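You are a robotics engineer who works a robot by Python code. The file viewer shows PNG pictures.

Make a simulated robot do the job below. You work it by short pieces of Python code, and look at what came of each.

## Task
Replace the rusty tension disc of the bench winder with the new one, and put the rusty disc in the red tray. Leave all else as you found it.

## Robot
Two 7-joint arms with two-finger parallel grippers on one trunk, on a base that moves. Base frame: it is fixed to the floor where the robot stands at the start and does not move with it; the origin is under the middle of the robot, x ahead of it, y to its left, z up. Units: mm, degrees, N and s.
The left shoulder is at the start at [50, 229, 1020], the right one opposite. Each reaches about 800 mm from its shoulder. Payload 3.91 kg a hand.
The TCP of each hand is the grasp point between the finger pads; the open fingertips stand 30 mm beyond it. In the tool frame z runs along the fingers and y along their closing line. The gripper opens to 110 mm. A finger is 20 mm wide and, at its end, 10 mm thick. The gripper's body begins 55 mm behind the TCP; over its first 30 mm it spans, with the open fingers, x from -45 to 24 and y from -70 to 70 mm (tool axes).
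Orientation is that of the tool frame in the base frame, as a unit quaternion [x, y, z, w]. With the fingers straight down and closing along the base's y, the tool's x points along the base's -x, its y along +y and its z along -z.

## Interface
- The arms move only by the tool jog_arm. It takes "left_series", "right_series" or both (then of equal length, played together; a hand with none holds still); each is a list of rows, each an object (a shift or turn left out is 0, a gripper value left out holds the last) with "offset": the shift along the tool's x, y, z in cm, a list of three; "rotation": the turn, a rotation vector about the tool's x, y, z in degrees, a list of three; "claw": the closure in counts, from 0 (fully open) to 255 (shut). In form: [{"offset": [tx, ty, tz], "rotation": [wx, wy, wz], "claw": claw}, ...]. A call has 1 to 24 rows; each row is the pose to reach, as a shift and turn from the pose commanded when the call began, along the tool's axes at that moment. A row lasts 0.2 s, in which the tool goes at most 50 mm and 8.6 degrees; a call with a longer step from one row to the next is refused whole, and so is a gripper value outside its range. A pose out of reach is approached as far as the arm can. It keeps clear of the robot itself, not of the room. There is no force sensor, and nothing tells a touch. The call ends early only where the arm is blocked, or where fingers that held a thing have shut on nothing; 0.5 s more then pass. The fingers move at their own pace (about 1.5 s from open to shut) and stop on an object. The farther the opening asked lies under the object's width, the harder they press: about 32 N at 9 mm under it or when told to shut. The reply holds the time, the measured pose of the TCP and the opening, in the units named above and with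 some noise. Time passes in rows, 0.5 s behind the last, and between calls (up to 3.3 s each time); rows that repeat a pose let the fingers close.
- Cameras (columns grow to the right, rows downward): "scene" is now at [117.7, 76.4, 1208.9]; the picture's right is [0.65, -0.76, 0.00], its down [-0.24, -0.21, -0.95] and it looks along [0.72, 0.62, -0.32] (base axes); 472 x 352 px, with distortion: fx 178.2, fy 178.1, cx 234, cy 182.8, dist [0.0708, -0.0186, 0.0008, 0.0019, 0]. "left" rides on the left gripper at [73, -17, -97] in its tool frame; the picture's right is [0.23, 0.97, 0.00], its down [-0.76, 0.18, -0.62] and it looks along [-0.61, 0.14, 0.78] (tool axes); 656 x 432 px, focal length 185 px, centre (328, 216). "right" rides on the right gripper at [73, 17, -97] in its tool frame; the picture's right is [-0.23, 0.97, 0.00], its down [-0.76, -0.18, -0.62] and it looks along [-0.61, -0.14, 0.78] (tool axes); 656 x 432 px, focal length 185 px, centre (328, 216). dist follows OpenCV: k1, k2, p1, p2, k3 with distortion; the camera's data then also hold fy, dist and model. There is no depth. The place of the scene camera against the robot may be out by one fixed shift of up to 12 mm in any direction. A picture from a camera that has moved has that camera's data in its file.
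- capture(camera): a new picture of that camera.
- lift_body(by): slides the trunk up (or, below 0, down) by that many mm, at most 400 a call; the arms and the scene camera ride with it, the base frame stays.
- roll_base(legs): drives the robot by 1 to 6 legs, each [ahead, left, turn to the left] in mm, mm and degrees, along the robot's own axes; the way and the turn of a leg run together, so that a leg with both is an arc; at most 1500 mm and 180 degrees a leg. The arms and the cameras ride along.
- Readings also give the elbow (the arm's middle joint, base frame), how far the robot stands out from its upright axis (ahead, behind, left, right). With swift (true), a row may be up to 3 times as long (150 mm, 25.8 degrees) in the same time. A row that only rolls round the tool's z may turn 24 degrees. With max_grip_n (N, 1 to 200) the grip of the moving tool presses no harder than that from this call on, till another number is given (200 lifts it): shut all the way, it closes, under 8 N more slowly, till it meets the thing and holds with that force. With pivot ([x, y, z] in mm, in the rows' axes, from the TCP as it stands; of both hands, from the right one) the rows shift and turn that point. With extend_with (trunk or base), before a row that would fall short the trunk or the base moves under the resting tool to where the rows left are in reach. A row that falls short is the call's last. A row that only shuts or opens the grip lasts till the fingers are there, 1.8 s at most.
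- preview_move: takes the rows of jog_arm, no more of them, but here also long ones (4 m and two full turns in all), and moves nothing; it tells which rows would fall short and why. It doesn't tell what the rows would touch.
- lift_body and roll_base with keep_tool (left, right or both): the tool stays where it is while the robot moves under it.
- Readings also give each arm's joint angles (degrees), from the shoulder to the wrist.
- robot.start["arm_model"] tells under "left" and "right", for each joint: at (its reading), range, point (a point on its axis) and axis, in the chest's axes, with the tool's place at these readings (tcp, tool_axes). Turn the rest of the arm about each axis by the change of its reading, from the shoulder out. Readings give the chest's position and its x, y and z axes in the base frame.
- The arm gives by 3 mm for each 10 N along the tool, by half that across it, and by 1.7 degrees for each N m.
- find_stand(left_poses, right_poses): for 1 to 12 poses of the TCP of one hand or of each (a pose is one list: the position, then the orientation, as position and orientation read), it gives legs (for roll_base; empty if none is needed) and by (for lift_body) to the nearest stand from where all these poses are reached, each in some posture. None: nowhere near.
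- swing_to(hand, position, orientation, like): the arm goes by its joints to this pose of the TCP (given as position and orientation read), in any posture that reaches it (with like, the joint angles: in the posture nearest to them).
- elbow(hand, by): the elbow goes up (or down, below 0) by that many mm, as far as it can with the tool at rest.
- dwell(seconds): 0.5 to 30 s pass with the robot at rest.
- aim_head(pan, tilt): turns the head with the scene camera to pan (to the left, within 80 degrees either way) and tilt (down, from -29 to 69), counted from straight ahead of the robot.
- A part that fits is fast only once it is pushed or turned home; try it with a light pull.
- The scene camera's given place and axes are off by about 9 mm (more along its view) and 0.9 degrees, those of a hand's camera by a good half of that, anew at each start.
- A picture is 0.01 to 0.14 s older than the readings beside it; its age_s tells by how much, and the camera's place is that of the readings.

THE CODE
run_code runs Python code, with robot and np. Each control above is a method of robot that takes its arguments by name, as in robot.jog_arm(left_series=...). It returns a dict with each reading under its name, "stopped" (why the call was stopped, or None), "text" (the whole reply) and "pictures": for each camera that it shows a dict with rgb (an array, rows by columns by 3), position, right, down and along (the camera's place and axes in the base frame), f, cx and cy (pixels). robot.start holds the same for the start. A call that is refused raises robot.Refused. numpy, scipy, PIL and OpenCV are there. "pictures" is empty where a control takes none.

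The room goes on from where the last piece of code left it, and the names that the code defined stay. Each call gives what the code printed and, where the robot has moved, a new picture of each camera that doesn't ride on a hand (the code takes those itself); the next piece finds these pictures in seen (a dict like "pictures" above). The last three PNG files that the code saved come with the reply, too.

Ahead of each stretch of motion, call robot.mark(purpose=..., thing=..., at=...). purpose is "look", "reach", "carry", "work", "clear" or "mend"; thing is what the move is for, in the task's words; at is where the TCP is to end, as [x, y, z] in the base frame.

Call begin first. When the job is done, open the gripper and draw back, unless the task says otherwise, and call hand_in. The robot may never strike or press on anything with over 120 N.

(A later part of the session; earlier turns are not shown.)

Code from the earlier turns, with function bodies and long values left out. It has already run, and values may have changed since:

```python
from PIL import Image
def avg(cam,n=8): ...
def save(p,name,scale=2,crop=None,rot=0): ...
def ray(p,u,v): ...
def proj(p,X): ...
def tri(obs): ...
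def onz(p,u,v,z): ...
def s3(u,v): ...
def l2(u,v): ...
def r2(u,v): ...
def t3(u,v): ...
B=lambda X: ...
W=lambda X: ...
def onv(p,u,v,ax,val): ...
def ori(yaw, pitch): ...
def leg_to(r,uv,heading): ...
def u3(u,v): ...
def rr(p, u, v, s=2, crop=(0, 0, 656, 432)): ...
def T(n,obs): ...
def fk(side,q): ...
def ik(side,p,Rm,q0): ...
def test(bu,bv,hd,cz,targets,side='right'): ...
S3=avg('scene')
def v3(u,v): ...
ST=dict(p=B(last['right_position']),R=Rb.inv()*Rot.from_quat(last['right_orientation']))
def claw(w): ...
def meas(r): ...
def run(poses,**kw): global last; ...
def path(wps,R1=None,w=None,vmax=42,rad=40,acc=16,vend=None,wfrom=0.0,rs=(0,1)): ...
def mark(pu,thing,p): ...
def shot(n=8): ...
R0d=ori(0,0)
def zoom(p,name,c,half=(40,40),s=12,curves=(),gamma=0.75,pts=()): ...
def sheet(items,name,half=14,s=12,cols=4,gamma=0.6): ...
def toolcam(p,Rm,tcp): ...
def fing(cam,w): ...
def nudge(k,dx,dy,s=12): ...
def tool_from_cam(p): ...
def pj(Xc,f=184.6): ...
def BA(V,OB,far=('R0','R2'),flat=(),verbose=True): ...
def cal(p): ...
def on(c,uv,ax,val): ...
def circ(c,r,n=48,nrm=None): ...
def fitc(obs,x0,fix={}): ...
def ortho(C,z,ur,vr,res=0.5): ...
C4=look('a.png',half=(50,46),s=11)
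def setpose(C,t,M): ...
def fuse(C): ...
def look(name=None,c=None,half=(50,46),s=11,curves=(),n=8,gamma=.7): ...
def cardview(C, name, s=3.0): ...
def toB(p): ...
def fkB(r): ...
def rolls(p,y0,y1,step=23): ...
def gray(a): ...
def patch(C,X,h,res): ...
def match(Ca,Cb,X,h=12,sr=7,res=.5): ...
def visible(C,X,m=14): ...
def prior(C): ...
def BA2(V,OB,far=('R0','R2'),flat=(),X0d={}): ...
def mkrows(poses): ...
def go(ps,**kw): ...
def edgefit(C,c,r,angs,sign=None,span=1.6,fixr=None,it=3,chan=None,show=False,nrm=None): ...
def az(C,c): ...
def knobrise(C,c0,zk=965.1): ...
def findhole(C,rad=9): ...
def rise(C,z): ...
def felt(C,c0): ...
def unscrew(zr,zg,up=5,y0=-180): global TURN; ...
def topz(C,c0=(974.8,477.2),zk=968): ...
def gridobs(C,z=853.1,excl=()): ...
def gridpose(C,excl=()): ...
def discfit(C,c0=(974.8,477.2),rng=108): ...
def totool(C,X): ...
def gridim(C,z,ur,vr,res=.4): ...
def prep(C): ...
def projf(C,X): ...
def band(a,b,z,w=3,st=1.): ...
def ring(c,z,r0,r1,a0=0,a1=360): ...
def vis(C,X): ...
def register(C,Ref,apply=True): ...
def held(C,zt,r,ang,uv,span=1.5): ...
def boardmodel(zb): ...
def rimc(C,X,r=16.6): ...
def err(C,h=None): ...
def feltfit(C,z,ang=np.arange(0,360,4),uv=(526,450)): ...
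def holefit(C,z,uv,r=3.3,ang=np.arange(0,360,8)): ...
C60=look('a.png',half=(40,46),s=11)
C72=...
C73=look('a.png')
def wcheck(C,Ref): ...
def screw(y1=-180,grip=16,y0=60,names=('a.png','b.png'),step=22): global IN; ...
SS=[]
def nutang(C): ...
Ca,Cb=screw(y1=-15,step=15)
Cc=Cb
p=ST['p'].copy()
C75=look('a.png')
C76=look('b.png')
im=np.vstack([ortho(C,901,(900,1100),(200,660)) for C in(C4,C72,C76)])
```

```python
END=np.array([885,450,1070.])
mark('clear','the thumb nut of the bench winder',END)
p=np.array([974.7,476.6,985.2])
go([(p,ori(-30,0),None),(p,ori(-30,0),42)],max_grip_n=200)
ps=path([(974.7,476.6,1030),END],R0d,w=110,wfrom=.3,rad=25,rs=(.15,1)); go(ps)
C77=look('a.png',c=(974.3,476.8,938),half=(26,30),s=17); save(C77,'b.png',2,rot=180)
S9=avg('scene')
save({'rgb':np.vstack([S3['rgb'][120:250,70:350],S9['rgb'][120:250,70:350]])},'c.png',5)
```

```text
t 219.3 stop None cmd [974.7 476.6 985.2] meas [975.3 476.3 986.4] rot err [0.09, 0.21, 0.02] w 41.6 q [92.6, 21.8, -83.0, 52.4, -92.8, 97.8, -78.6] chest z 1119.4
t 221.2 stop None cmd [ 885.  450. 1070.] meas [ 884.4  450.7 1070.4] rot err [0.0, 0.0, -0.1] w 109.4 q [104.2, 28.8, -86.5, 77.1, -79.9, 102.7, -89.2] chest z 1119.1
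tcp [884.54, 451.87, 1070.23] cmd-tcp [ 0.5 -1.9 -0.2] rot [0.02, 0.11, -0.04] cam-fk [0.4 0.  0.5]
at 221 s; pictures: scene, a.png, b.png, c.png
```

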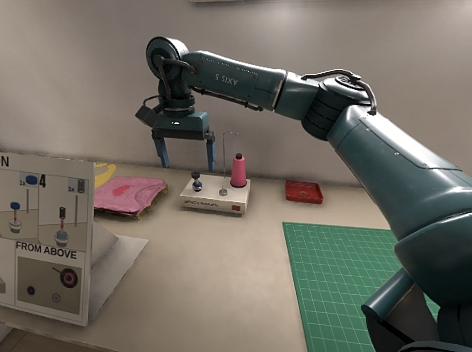

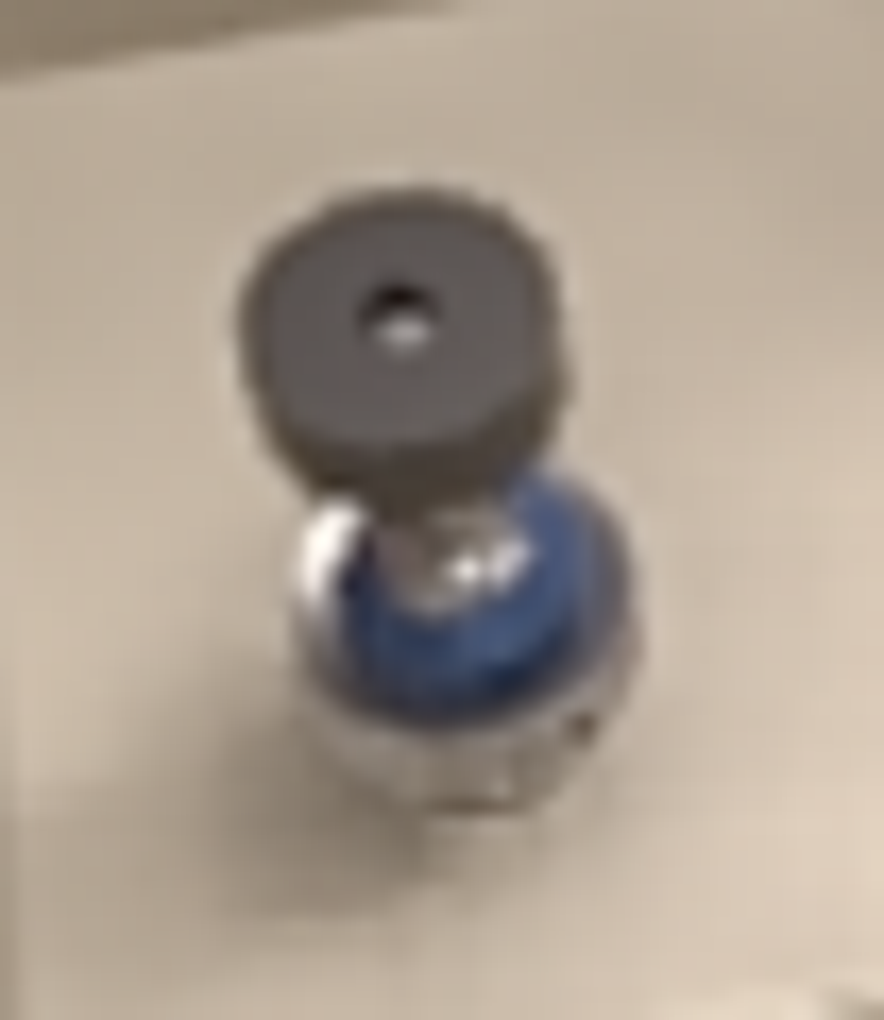

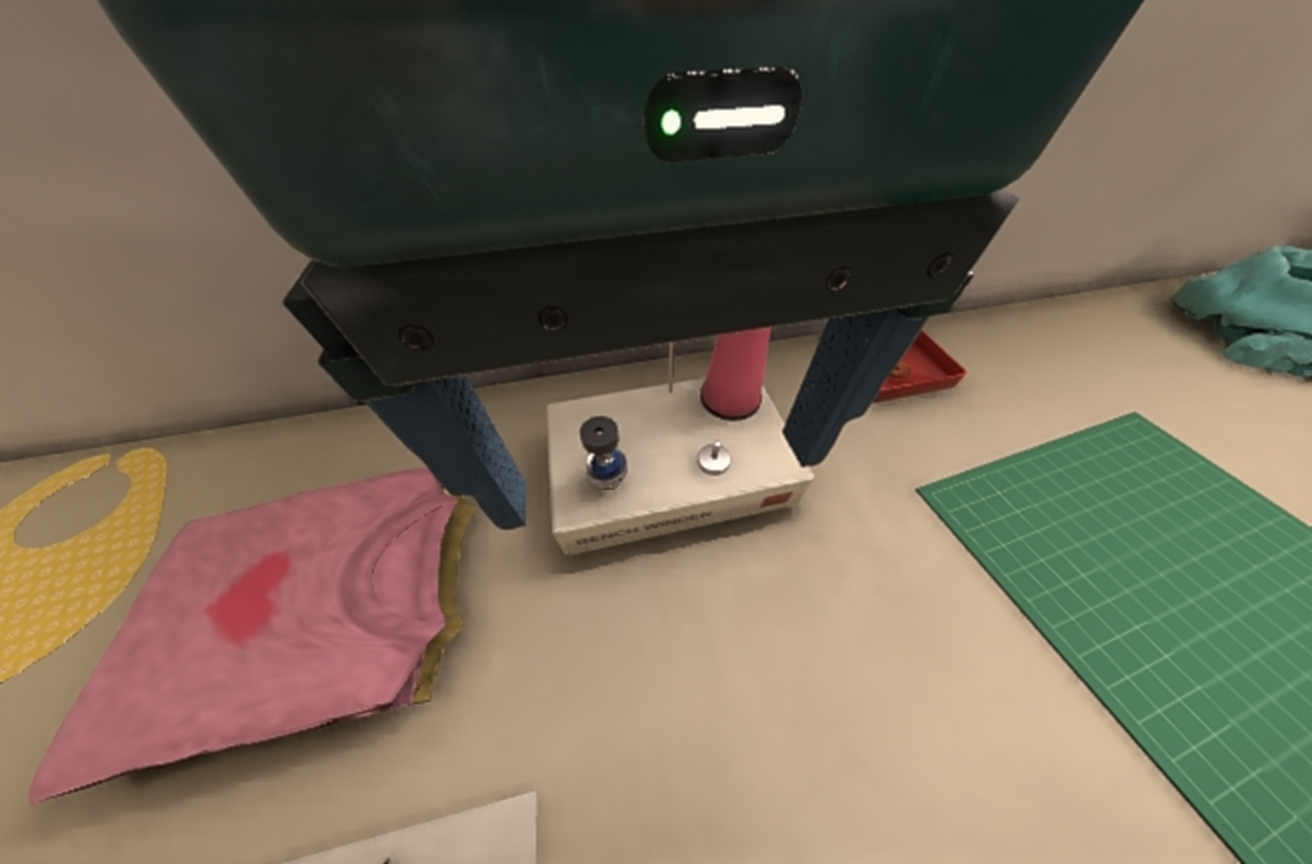

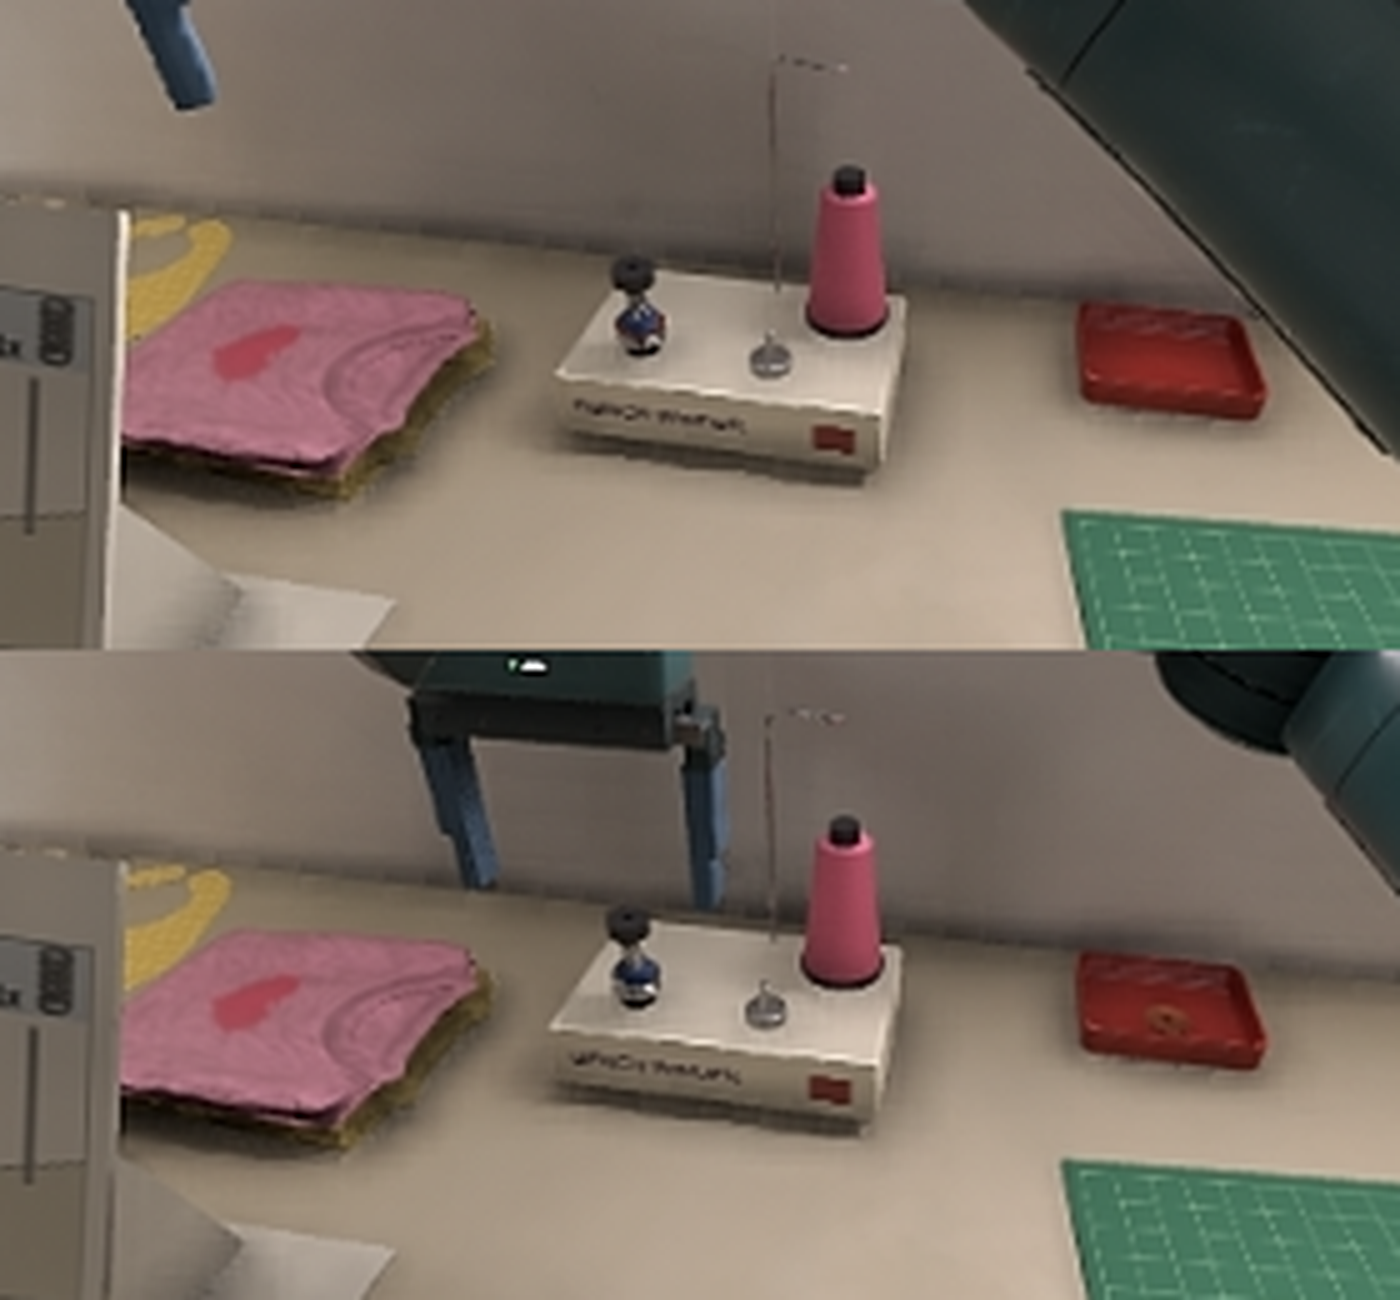

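Request:
hand_in()

```text
Handed in.
```

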